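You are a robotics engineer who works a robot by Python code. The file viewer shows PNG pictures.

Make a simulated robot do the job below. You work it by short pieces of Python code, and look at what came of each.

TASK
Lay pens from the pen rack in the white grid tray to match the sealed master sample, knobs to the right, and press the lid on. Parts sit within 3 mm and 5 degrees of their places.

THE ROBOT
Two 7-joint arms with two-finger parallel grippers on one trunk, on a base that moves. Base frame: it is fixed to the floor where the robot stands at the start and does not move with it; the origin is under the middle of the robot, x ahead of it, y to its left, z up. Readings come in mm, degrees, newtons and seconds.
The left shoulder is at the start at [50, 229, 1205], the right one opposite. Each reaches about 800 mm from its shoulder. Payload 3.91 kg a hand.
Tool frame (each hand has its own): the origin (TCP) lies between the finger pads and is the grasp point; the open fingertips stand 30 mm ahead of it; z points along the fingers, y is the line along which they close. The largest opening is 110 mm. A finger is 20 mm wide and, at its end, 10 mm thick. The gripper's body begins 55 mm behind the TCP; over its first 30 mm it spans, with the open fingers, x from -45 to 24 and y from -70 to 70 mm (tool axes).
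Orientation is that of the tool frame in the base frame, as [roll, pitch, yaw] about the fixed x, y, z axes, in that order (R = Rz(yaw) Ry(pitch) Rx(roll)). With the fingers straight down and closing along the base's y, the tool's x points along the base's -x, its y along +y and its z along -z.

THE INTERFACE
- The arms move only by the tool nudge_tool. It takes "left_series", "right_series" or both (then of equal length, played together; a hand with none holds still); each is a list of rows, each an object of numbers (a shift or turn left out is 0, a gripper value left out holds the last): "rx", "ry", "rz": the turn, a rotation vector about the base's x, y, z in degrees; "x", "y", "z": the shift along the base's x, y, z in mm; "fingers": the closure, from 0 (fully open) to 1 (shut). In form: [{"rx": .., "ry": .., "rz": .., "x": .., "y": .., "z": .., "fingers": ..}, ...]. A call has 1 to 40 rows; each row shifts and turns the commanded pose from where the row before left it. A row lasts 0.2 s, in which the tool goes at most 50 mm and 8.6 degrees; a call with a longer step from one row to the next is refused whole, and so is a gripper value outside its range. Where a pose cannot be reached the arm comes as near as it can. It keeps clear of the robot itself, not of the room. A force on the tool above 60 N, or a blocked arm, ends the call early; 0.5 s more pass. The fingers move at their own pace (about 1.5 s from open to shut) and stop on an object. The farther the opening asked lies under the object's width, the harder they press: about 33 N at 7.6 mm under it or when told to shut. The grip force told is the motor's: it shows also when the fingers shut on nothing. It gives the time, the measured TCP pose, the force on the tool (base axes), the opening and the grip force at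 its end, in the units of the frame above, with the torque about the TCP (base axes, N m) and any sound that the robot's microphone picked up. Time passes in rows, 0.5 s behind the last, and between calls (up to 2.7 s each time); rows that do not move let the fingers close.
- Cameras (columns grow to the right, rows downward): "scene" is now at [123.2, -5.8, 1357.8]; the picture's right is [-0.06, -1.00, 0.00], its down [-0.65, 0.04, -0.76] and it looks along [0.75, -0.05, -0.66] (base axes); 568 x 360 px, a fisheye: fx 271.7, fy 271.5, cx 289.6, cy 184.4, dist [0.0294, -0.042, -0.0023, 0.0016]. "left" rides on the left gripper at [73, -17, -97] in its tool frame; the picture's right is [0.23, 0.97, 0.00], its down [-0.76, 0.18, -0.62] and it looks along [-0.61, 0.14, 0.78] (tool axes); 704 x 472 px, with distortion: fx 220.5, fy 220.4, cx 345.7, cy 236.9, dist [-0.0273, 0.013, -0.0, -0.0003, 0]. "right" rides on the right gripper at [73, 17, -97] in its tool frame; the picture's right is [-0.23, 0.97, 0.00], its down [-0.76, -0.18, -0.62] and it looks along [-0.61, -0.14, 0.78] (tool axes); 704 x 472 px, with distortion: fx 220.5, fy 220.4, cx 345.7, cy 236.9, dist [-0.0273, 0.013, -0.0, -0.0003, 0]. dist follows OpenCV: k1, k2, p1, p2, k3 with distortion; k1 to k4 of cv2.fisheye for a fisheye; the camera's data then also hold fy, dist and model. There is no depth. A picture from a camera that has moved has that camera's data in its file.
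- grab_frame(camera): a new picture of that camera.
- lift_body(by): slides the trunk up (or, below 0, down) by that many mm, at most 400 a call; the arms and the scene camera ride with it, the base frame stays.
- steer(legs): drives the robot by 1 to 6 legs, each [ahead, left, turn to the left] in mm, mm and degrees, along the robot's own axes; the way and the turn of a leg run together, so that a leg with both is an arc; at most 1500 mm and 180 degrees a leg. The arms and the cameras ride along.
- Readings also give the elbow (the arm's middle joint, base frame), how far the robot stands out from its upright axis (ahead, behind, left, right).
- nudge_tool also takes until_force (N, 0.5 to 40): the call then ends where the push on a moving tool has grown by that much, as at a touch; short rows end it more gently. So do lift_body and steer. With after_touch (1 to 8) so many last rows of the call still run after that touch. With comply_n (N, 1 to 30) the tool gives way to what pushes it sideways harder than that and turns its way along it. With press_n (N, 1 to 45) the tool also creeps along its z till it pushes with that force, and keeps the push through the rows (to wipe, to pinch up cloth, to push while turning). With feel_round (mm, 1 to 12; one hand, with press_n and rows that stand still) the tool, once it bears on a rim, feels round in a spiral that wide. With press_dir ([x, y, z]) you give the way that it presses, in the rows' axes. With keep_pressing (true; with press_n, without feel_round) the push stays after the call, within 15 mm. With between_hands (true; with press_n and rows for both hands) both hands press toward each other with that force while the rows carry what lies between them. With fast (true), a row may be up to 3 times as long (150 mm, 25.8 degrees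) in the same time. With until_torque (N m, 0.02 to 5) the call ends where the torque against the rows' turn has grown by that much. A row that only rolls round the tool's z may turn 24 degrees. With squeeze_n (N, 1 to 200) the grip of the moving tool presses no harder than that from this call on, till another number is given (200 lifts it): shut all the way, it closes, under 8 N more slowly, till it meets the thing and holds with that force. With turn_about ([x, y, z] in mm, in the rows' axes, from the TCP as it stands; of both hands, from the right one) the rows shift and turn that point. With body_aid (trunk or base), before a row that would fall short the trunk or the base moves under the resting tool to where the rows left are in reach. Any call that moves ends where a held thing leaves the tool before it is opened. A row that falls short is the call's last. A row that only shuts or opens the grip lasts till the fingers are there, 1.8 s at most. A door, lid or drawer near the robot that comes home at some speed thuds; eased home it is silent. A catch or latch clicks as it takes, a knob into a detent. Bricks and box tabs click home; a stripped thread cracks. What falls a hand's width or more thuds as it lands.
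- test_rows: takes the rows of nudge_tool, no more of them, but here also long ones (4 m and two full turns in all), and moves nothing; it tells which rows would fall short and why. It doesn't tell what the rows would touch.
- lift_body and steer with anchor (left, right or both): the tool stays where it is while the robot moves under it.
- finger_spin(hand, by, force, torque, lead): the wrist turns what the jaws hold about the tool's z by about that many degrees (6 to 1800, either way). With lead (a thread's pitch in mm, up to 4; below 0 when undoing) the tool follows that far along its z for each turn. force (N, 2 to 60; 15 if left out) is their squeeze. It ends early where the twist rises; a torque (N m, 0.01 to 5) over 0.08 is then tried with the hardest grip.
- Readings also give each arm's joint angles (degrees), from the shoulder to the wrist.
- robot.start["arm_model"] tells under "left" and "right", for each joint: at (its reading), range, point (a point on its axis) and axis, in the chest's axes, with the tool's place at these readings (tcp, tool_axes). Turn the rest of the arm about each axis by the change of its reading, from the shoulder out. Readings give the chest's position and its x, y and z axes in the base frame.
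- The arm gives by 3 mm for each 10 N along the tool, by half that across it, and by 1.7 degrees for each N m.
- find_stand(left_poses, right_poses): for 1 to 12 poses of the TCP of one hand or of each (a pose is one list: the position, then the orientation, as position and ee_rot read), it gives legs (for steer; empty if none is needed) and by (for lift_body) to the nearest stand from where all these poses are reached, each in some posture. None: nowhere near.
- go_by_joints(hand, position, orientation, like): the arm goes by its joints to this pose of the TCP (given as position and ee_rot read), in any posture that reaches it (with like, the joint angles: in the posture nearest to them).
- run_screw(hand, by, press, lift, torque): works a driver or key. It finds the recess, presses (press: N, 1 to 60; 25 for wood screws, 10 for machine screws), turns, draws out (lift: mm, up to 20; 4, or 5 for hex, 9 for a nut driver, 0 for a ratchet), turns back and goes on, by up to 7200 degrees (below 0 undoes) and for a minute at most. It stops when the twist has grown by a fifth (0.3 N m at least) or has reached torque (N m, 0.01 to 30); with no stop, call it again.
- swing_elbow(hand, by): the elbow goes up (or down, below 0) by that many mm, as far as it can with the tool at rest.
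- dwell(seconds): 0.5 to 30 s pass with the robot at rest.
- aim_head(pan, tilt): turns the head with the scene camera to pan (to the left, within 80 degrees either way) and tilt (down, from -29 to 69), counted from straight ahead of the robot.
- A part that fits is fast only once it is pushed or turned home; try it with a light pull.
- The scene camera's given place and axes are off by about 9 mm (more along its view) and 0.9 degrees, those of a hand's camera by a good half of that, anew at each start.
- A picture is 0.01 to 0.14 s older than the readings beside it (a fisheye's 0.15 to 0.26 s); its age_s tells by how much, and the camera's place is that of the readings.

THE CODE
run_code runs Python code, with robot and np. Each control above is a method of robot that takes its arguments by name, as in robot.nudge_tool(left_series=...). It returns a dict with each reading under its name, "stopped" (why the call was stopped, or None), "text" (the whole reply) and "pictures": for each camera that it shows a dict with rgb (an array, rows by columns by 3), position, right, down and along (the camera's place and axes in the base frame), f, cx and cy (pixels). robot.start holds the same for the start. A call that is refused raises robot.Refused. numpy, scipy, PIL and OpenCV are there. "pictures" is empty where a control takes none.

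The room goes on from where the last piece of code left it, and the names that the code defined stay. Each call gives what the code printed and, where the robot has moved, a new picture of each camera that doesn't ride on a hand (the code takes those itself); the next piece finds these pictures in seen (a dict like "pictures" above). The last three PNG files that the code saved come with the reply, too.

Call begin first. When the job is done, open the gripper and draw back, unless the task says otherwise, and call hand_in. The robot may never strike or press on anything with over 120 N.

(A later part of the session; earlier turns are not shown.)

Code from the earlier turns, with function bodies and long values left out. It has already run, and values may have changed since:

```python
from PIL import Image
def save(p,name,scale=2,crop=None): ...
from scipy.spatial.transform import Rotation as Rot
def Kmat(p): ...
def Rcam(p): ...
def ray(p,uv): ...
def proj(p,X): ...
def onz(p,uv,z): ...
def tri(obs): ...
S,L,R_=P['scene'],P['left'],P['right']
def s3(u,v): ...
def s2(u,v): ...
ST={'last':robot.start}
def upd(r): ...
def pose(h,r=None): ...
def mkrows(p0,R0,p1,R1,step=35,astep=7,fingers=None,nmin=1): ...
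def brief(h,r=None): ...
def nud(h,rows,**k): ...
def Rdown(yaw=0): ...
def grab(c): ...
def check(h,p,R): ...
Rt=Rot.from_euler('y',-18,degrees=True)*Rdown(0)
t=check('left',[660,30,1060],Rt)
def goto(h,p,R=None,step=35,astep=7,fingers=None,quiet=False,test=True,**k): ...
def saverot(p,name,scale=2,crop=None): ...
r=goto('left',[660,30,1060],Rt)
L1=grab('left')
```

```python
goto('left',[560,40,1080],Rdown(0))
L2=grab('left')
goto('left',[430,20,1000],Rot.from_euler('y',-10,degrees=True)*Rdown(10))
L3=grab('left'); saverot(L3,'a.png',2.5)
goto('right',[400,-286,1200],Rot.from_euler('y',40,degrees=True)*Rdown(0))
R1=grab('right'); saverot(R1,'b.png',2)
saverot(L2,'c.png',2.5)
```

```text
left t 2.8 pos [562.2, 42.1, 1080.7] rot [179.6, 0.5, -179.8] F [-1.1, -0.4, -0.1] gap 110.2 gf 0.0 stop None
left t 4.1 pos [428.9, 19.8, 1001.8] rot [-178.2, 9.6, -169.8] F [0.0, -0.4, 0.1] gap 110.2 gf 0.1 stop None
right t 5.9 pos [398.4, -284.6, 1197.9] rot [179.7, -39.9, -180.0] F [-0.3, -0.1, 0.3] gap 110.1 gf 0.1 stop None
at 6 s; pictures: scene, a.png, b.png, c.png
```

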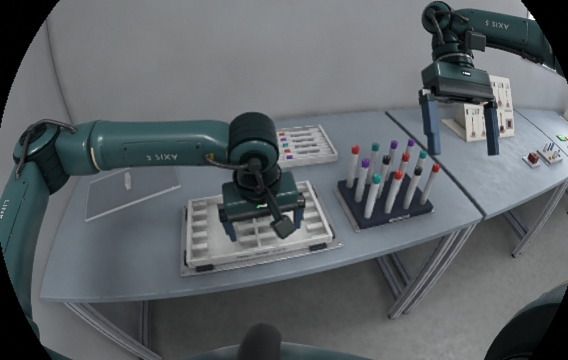

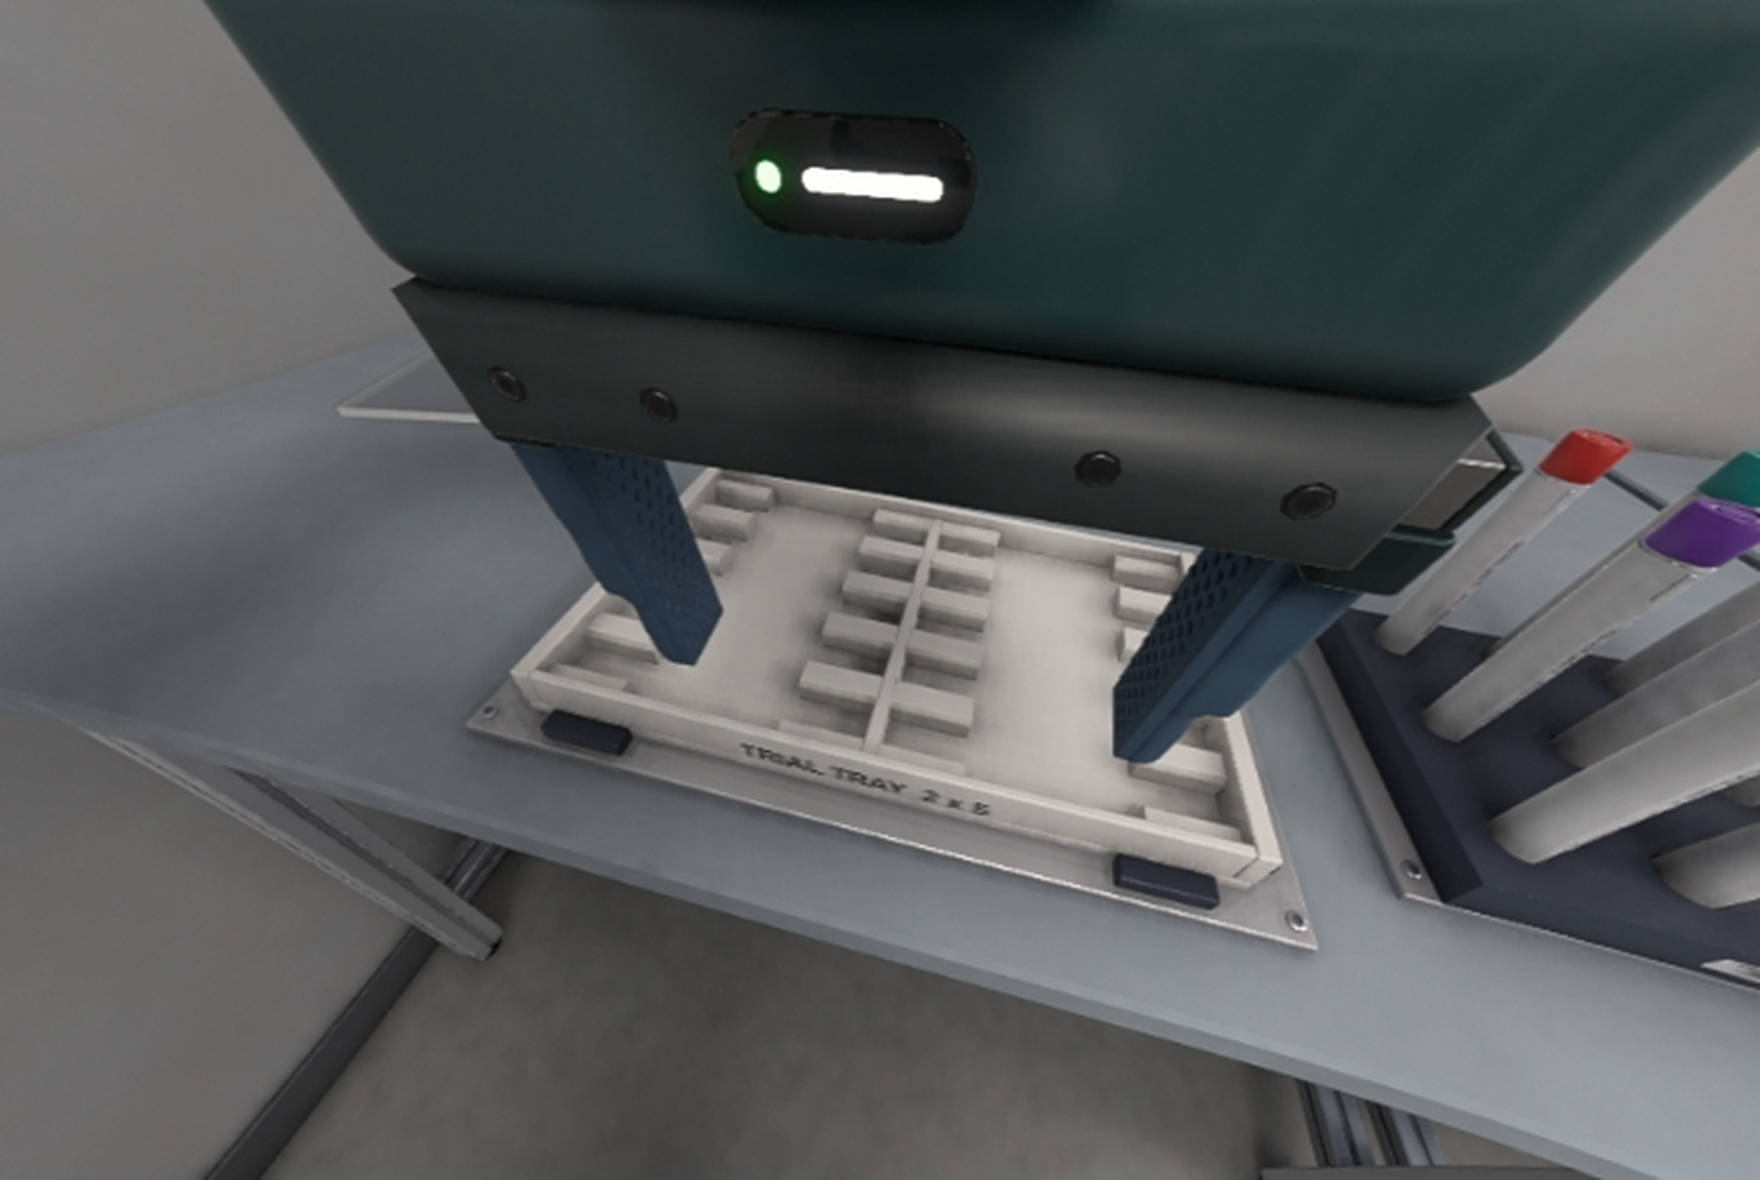

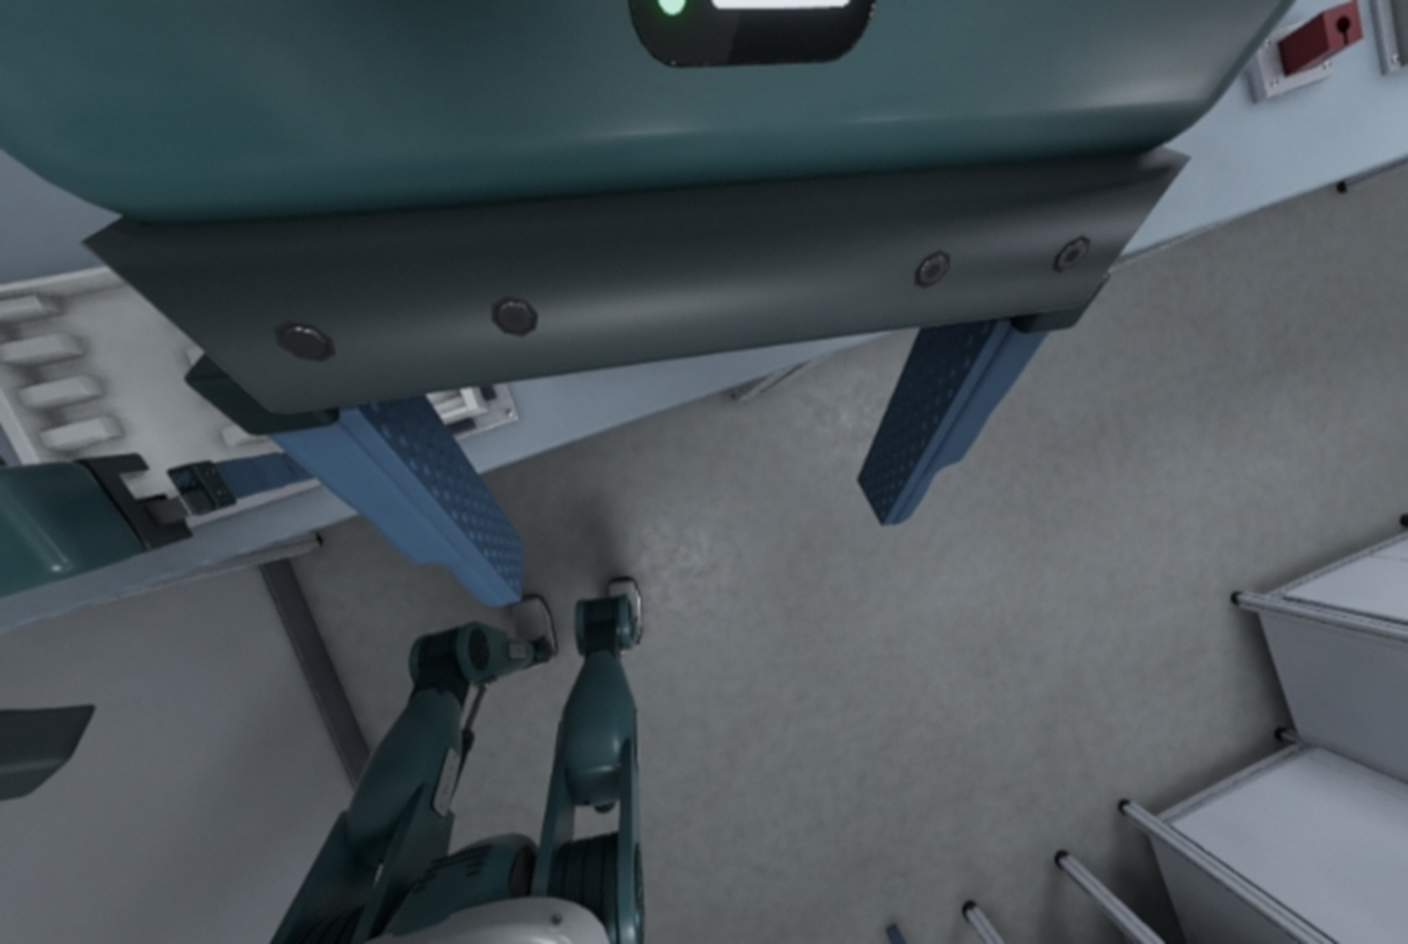

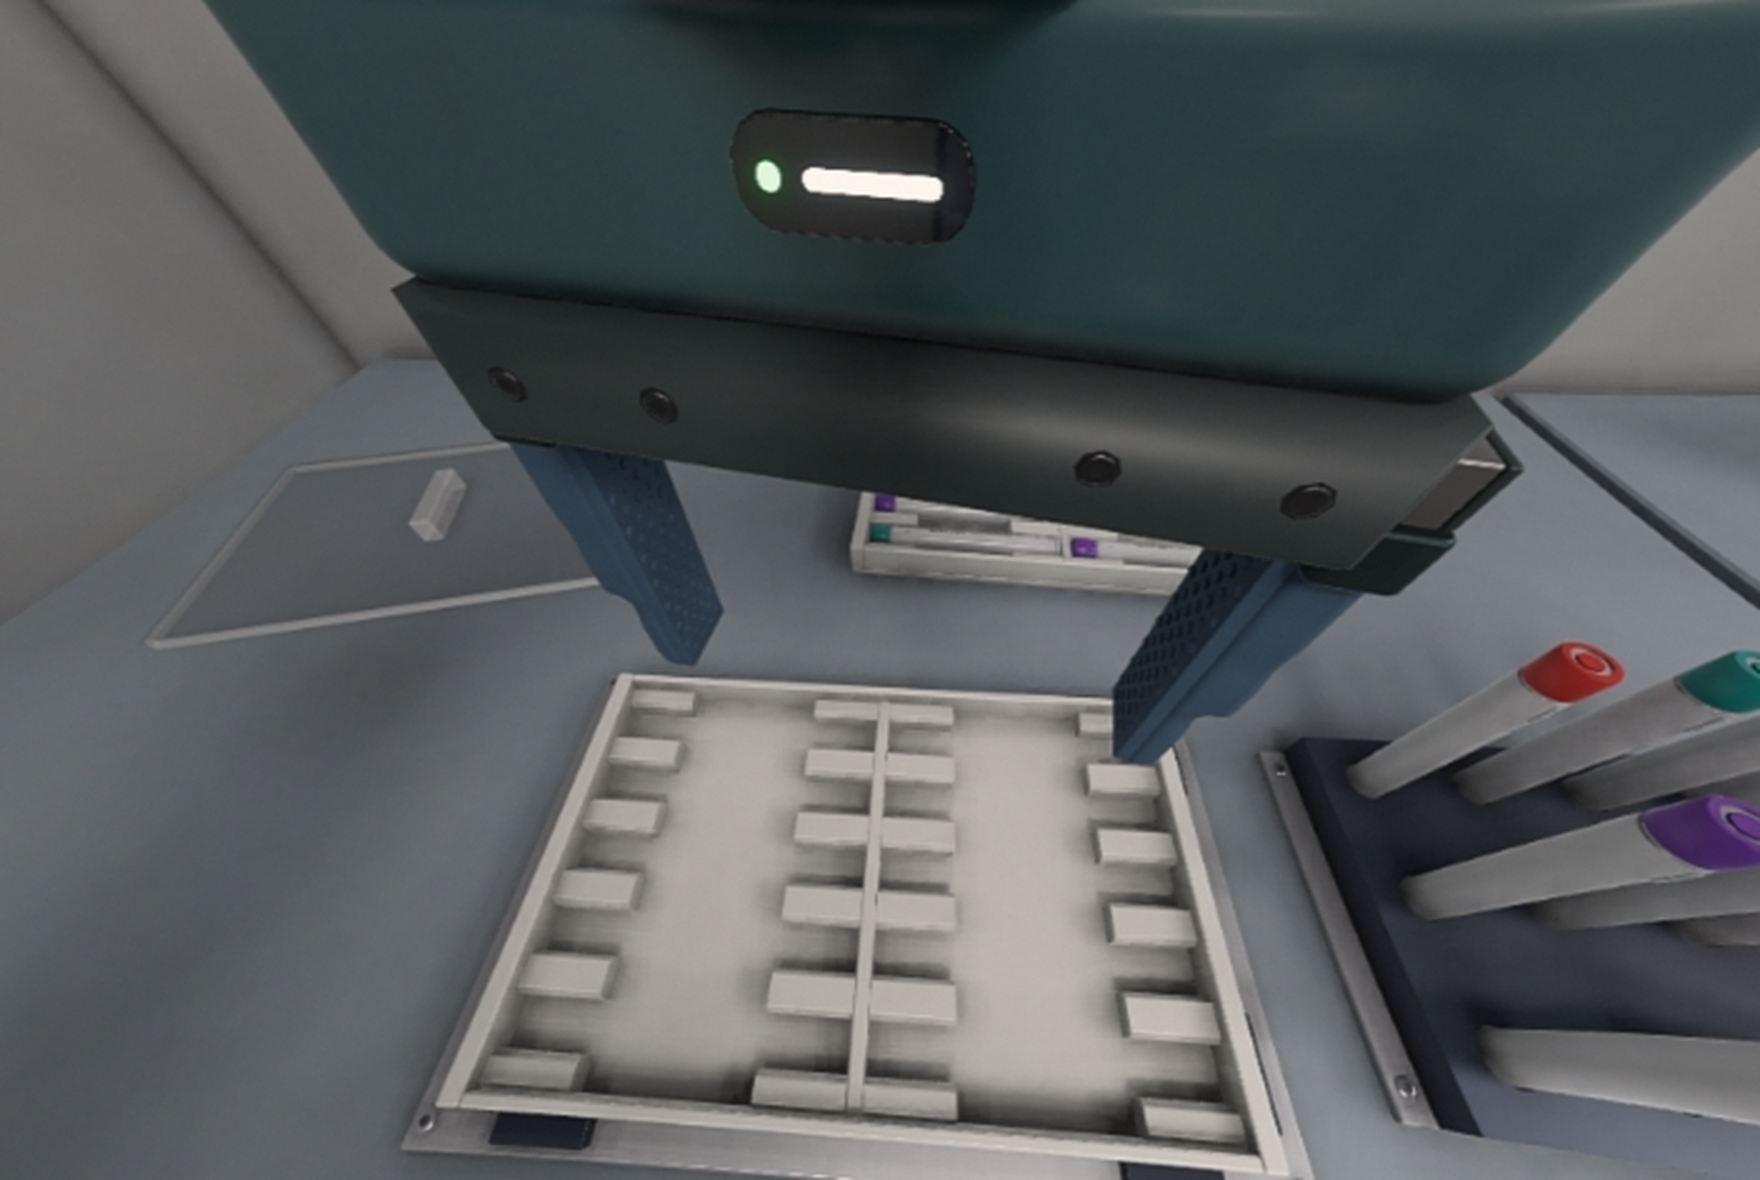

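```python
def settle(h,n=2):
    return nud(h,[{'x':0.0}]*n)
def goto(h,p,R=None,step=35,astep=7,fingers=None,quiet=False,test=True,tail=2,**k):
    p0,R0=pose(h)
    if R is None: R=R0
    rows=mkrows(p0,R0,p,R,step,astep,fingers)
    if test:
        t=robot.test_rows(**{h+'_series':rows[:40]})
        if 'every row is in reach' not in t['text']:
            raise RuntimeError(t['text'])
    rows=rows+[{'x':0.0}]*tail
    for i in range(0,len(rows),40):
        r=nud(h,rows[i:i+40],**k)
        if r['stopped']: break
    if not quiet or r['stopped']: brief(h)
    return r
upd(robot.dwell(seconds=0.5)); brief('left'); brief('right')
goto('left',[430,150,1130],Rdown(0))
goto('right',[390,-286,1160],Rdown(0))
# table edge
for uv in [(0,690),(700,925),(1300,1090)]:
    print(onz(L3,((1760-uv[0]-.5)/2.5-.5,(1180-uv[1]-.5)/2.5-.5),872))
# knees
print(robot.find_stand(left_poses=[[650,430,910,180,0,-170]],right_poses=[[690,-370,1060,180,0,-170]])['text'])
```

```text
left t 6.4 pos [429.1, 19.4, 1002.3] rot [-178.2, 9.4, -169.9] F [-1.0, 0.4, -0.1] gap 110.2 gf 0.0 stop None
right t 6.4 pos [398.5, -284.3, 1197.9] rot [179.8, -39.9, -179.9] F [-0.1, -0.7, -0.4] gap 110.1 gf 0.1 stop None
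left t 8.3 pos [433.3, 149.5, 1128.5] rot [180.0, 0.1, -179.9] F [0.5, -1.2, 0.8] gap 110.2 gf 0.0 stop None
right t 10.1 pos [391.3, -285.2, 1161.6] rot [179.9, -0.1, -179.8] F [0.4, -0.2, 0.0] gap 110.1 gf 0.2 stop None
[337.  375.2 872. ]
[379.5  59.9 872. ]
[ 415.9 -130.1  872. ]
legs: [[225.0, 0.0, 0.0]]
by: 0.0
at 10 s; pictures: scene
```

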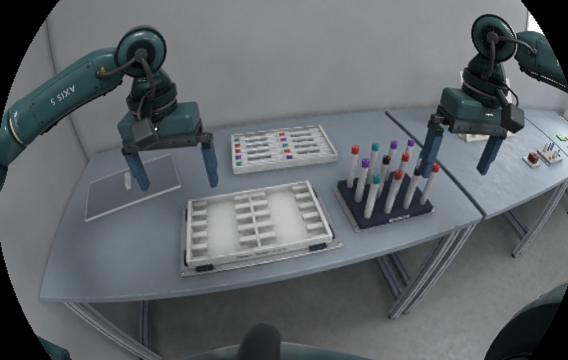

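```python
r=upd(robot.steer(legs=[[0,0,10],[150,-20,0]]))
print(r['text'])
r=upd(robot.aim_head(pan=-5,tilt=52))
```

```text
t: 12.4
left_position: [550.8, 229.1, 1127.5]
left_ee_rot: [179.9, 0.1, -169.9]
left_force: [0.5, -0.3, -1.1]
left_wrist_torque: [0.0, 0.02, -0.01]
left_finger_gap: 110.2
left_gripper_force: 0.1
left_joint angles: [105.6, 39.8, -88.9, 104.4, -75.7, 97.7, -114.3]
left_elbow: [367.5, 463.0, 1271.7]
right_position: [586.3, -208.7, 1162.2]
right_ee_rot: [179.9, -0.3, -169.9]
right_force: [0.9, 0.0, 0.3]
right_wrist_torque: [0.0, 0.02, -0.01]
right_finger_gap: 110.1
right_gripper_force: 0.0
right_joint angles: [-25.8, 127.9, 37.3, 111.4, -56.4, 83.0, -140.4]
right_elbow: [382.3, -425.5, 1379.9]
trunk travel left (down, up): [-425.0, 78.0]
robot x, y, heading: [148.3, 8.9, 9.8]
stands out: [477.0, 295.0, 472.0, 541.0]
chest position: [151.3, 5.5, 1204.4]
chest axes: [[0.985, 0.1728, -0.0006], [-0.1728, 0.985, 0.0002], [0.0006, 0.0, 1.0]]
head pan, tilt: [-3.5, 40.9]
at 14 s; pictures: scene
```

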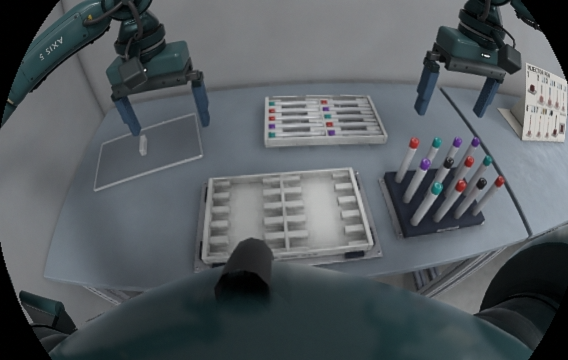

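```python
goto('left',[760,60,1010],Rot.from_euler('z',10,degrees=True)*Rot.from_euler('y',-30,degrees=True)*Rdown(0))
L4=grab('left'); saverot(L4,'a.png',3.5,crop=(100,20,560,290))
upd(robot.aim_head(pan=-45,tilt=30))
S2=grab('scene'); save(S2,'b.png',5,crop=(170,80,420,280))
upd(robot.aim_head(pan=-5,tilt=45))
```

```text
left t 15.9 pos [759.7, 62.0, 1012.1] rot [179.8, 29.9, -170.1] F [-0.1, -0.3, -0.7] gap 110.2 gf 0.1 stop None
at 19 s; pictures: scene, a.png, b.png
```

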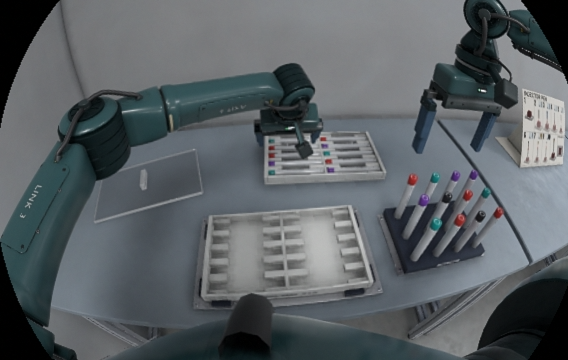

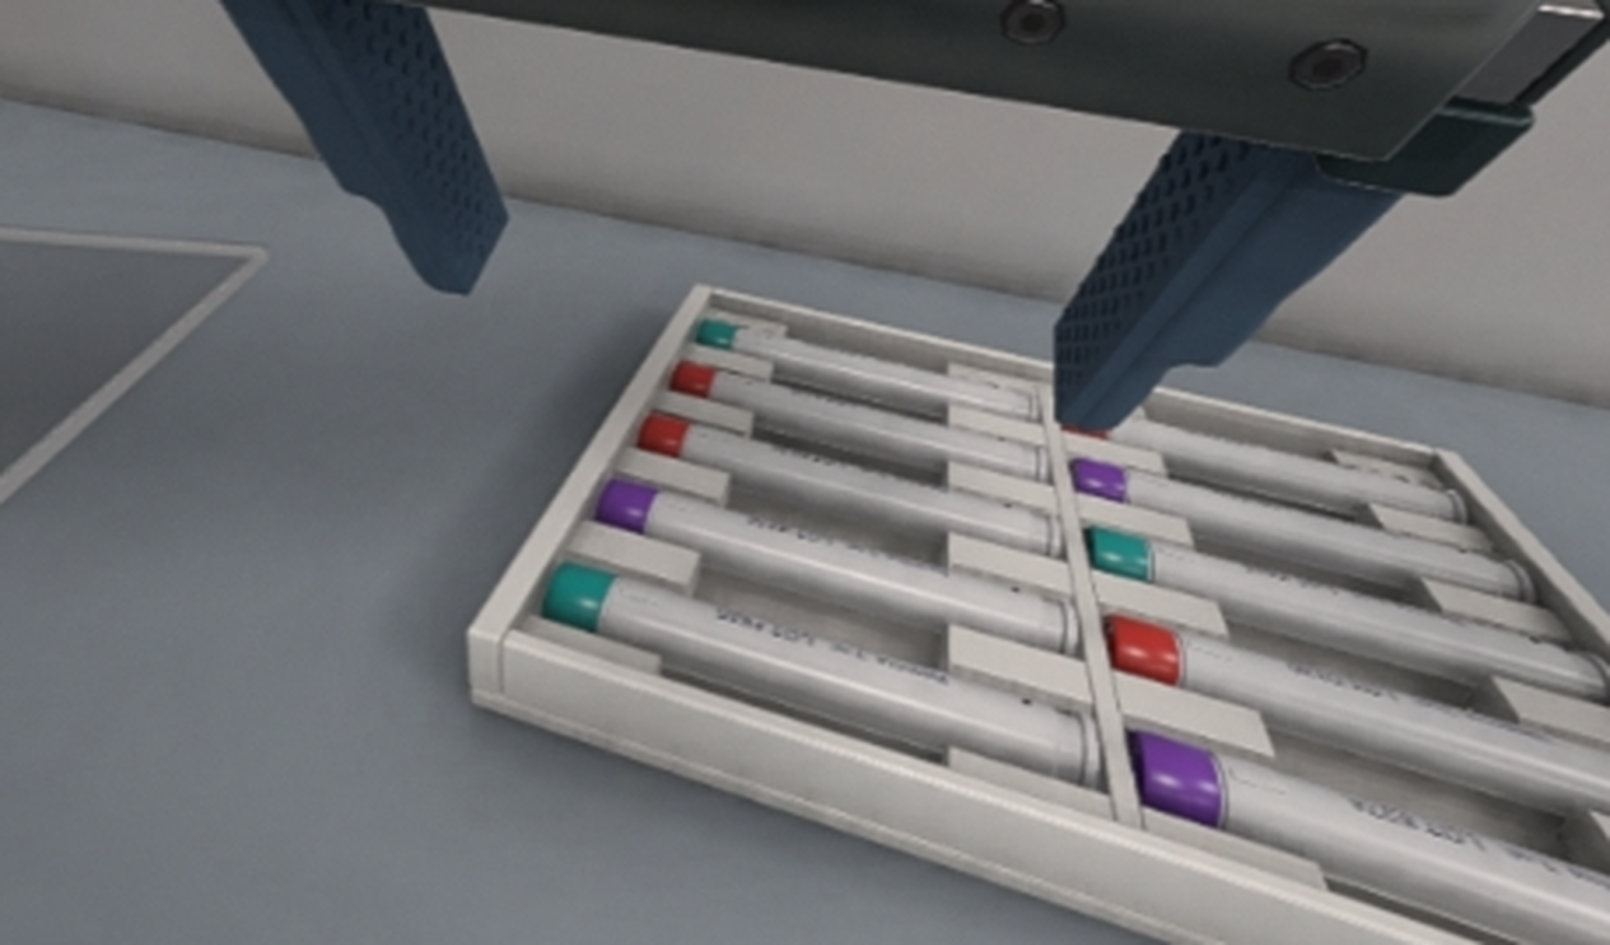

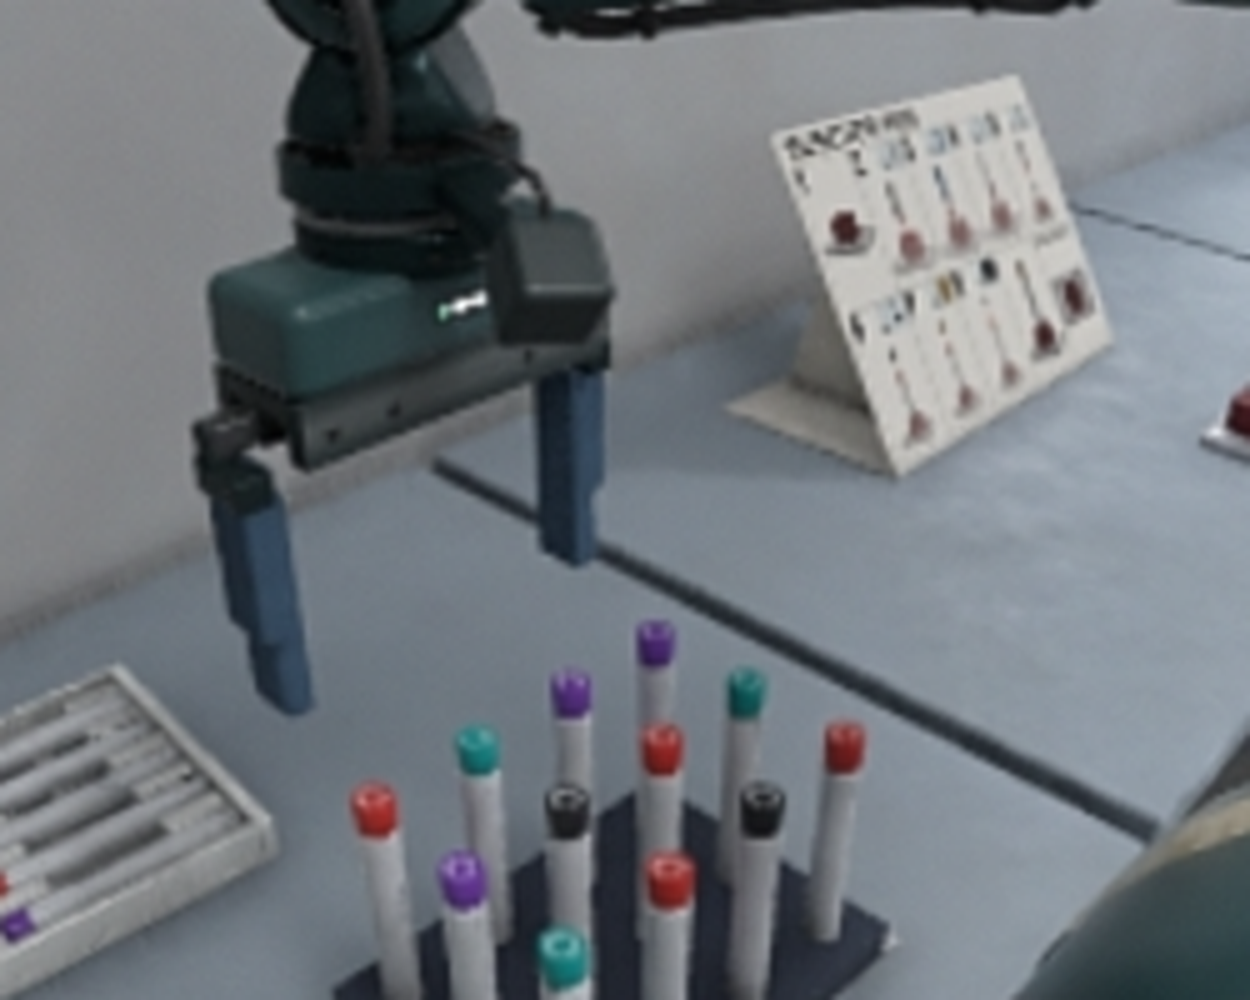

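```python
def unrot(uv,scale,crop=(0,0,704,472)):
    w=int((crop[2]-crop[0])*scale);h=int((crop[3]-crop[1])*scale)
    return (crop[0]+(w-1-uv[0]+.5)/scale-.5, crop[1]+(h-1-uv[1]+.5)/scale-.5)
c4=(100,20,560,290); c1=(170,135,420,260)
print('NL',tri([(L4,unrot((467,633),3.5,c4)),(L1,unrot((98,470),6,c1)),(L2,unrot((850,546),2.5))]))
print('FL',tri([(L4,unrot((695,286),3.5,c4)),(L1,unrot((254,66),6,c1))]))
print('FL',onz(L4,unrot((695,286),3.5,c4),900),'FR',onz(L4,unrot((1452,452),3.5,c4),900),'NR',onz(L1,unrot((1447,617),6,c1),900))
print(ST['last']['text'])
```

```text
NL (array([767. , 124. , 867.3]), [1.0, 0.9, 0.8])
FL (array([940.8, 141. , 882.6]), [0.1, 0.1])
FL [912.9 129.5 900. ] FR [ 951.5 -148.1  900. ] NR [ 780.7 -183.6  900. ]
t: 18.8
left_position: [759.9, 62.2, 1012.2]
left_ee_rot: [179.9, 29.9, -170.0]
left_force: [1.5, 0.1, 0.1]
left_wrist_torque: [-0.03, 0.02, 0.02]
left_finger_gap: 110.2
left_gripper_force: 0.1
left_joint angles: [92.6, -0.9, -100.0, 62.6, -111.4, 70.0, -110.2]
left_elbow: [472.6, 270.7, 1213.4]
right_position: [586.4, -208.6, 1162.5]
right_ee_rot: [179.9, -0.2, -169.9]
right_force: [0.1, -0.2, 0.0]
right_wrist_torque: [-0.03, -0.01, -0.04]
right_finger_gap: 110.1
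right_gripper_force: 0.0
right_joint angles: [-25.8, 127.9, 37.3, 111.4, -56.4, 83.0, -140.4]
right_elbow: [381.9, -424.9, 1378.3]
trunk travel left (down, up): [-425.0, 78.0]
robot x, y, heading: [148.8, 8.9, 9.8]
stands out: [632.0, 295.0, 295.0, 541.0]
chest position: [151.3, 5.6, 1204.4]
chest axes: [[0.985, 0.1728, 0.0], [-0.1728, 0.985, 0.0], [0.0, 0.0, 1.0]]
head pan, tilt: [-5.1, 45.0]
at 19 s; pictures: none, as the robot has not moved
```

```python
VL=[]
def shot(h,lst):
    p=grab(h); p['tool']=pose(h,upd(robot.dwell(seconds=0.5))); p=dict(grab(h),tool=p['tool']); lst.append(p); return p
def shot(h,lst=None):
    r=upd(robot.dwell(seconds=0.5)); p=dict(grab(h)); p['tool']=pose(h,r); p['gap']=r[h+'_finger_gap']
    if lst is not None: lst.append(p)
    return p
goto('right',[560,-330,1170],Rdown(10))
goto('left',[600,50,1060],Rdown(10)); shot('left',VL)
goto('left',[560,60,1060],Rdown(55)); shot('left',VL)
goto('left',[530,110,1080],Rdown(100)); shot('left',VL)
print(ST['last']['text'])
for i,p in enumerate(VL): save(p,f'v{i}.png',2.5,crop=(0,0,704,330))
```

```text
right t 20.3 pos [560.3, -332.1, 1167.2] rot [179.8, -0.2, -169.9] F [-0.1, 0.5, -0.4] gap 110.1 gf 0.1 stop None
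left t 22.0 pos [601.2, 48.2, 1057.5] rot [-180.0, 0.1, -170.0] F [0.7, 0.3, 0.3] gap 110.2 gf 0.1 stop None
left t 24.3 pos [558.9, 61.3, 1061.5] rot [-179.8, 0.3, -125.1] F [-0.7, 0.7, 0.6] gap 110.2 gf 0.2 stop None
left t 26.7 pos [530.6, 106.9, 1079.7] rot [-179.9, 0.0, -79.8] F [0.1, -0.1, 0.5] gap 110.2 gf 0.0 stop None
t: 27.2
left_position: [530.7, 106.9, 1079.7]
left_ee_rot: [-179.8, 0.0, -80.0]
left_force: [0.3, 0.3, 0.0]
left_mean force: [-0.3, 0.24, -0.14]
left_wrist_torque: [-0.03, -0.02, -0.05]
left_finger_gap: 110.2
left_gripper_force: 0.1
left_joint angles: [101.8, 22.8, -90.6, 106.6, -78.5, 90.7, -6.1]
left_elbow: [429.3, 391.3, 1260.9]
right_position: [560.4, -331.8, 1166.9]
right_ee_rot: [179.9, -0.2, -169.9]
right_force: [0.6, 0.7, -0.1]
right_mean force: [-0.14, 0.11, 0.16]
right_wrist_torque: [-0.03, -0.03, -0.02]
right_finger_gap: 110.1
right_gripper_force: 0.2
right_joint angles: [-7.3, 105.3, 26.9, 111.5, -68.1, 101.8, -151.7]
right_elbow: [321.4, -499.9, 1288.3]
trunk travel left (down, up): [-425.0, 78.0]
robot x, y, heading: [148.8, 8.9, 9.8]
stands out: [460.0, 295.0, 383.0, 594.0]
chest position: [152.1, 7.8, 1202.7]
chest axes: [[0.985, 0.1728, 0.0], [-0.1728, 0.985, 0.0], [0.0, 0.0, 1.0]]
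head pan, tilt: [-5.1, 45.0]
at 27 s; pictures: scene, v0.png, v1.png, v2.png
```

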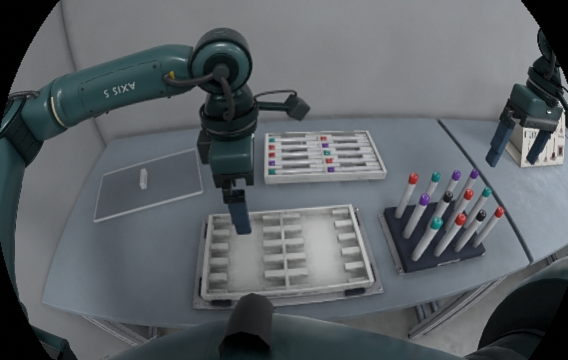

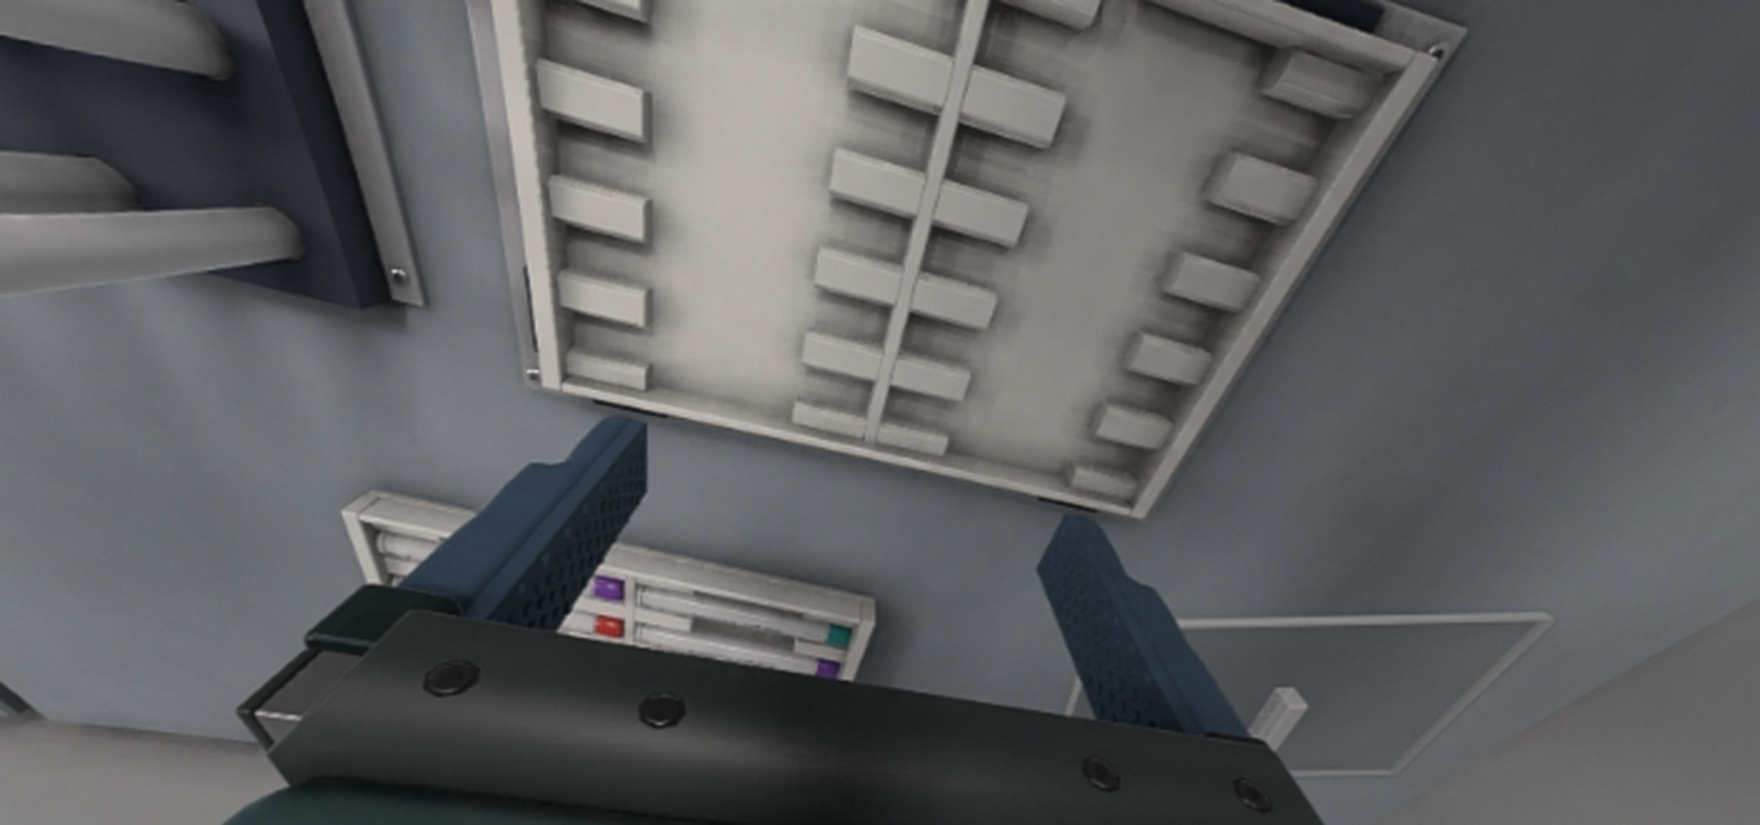

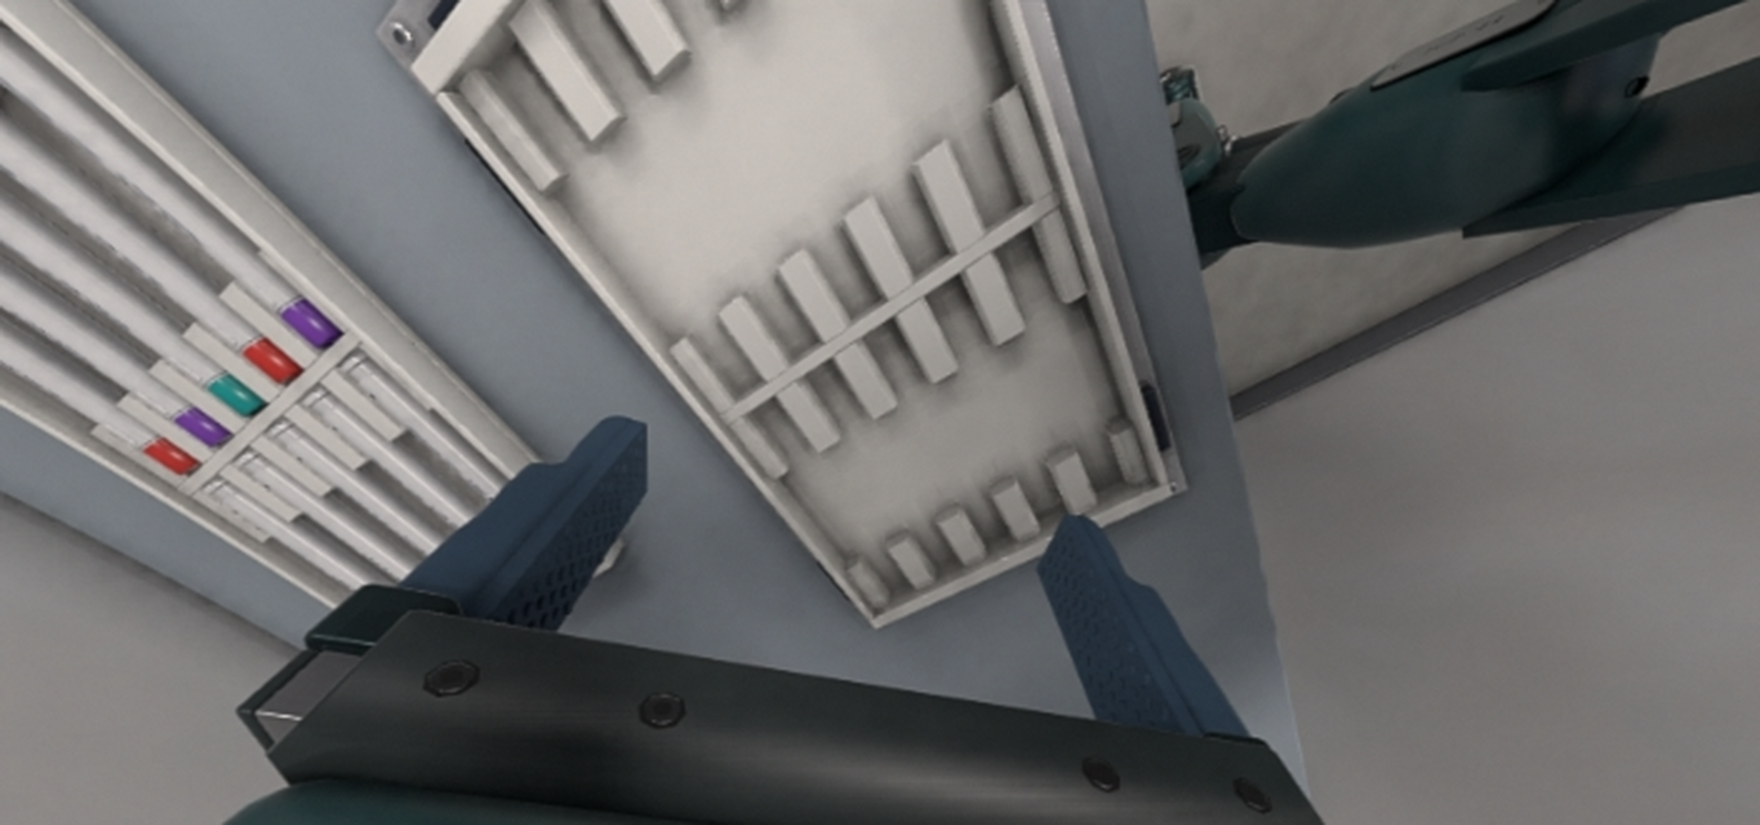

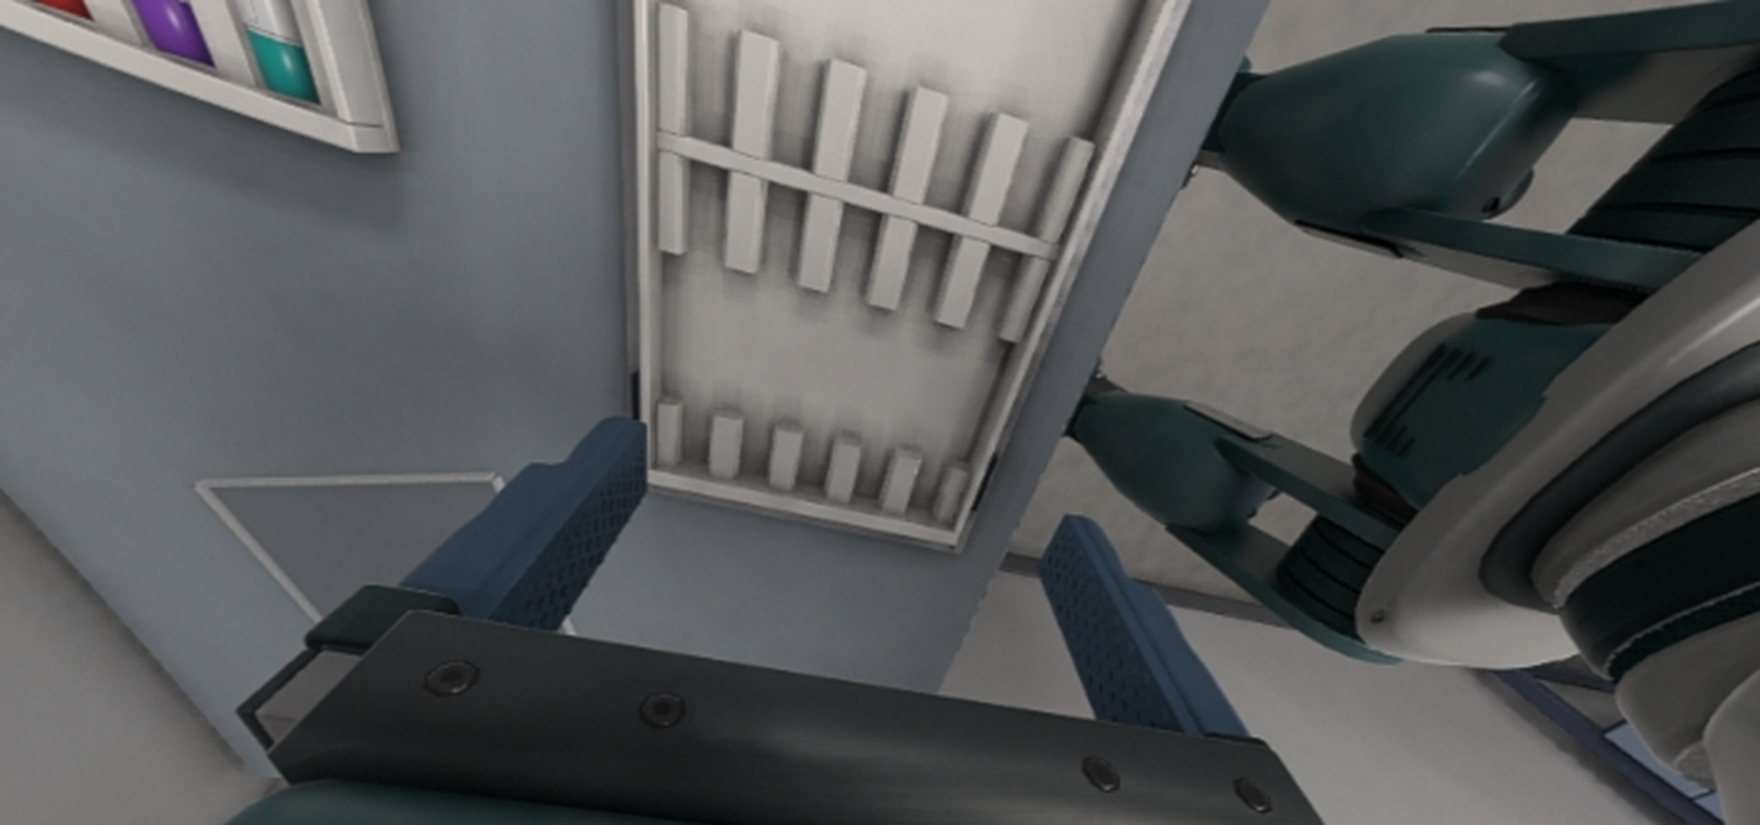

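```python
goto('left',[570,-60,1070],Rdown(100)); shot('left',VL)
goto('left',[540,0,1060],Rdown(150)); shot('left',VL)
goto('left',[540,80,1040],Rdown(195)); shot('left',VL)
for i in (3,4,5): save(VL[i],f'v{i}.png',2.5,crop=(0,0,704,330))
```

```text
left t 28.8 pos [570.1, -56.9, 1068.3] rot [179.9, -0.1, -79.9] F [0.2, 1.0, -1.2] gap 110.2 gf 0.1 stop None
left t 31.3 pos [539.9, -1.0, 1062.5] rot [179.9, -0.3, -30.0] F [0.2, -0.4, 0.0] gap 110.2 gf 0.1 stop None
left t 33.8 pos [540.7, 79.7, 1040.6] rot [179.8, 0.0, 15.1] F [0.1, -0.4, -0.2] gap 110.2 gf 0.0 stop None
at 34 s; pictures: scene, v3.png, v4.png, v5.png
```

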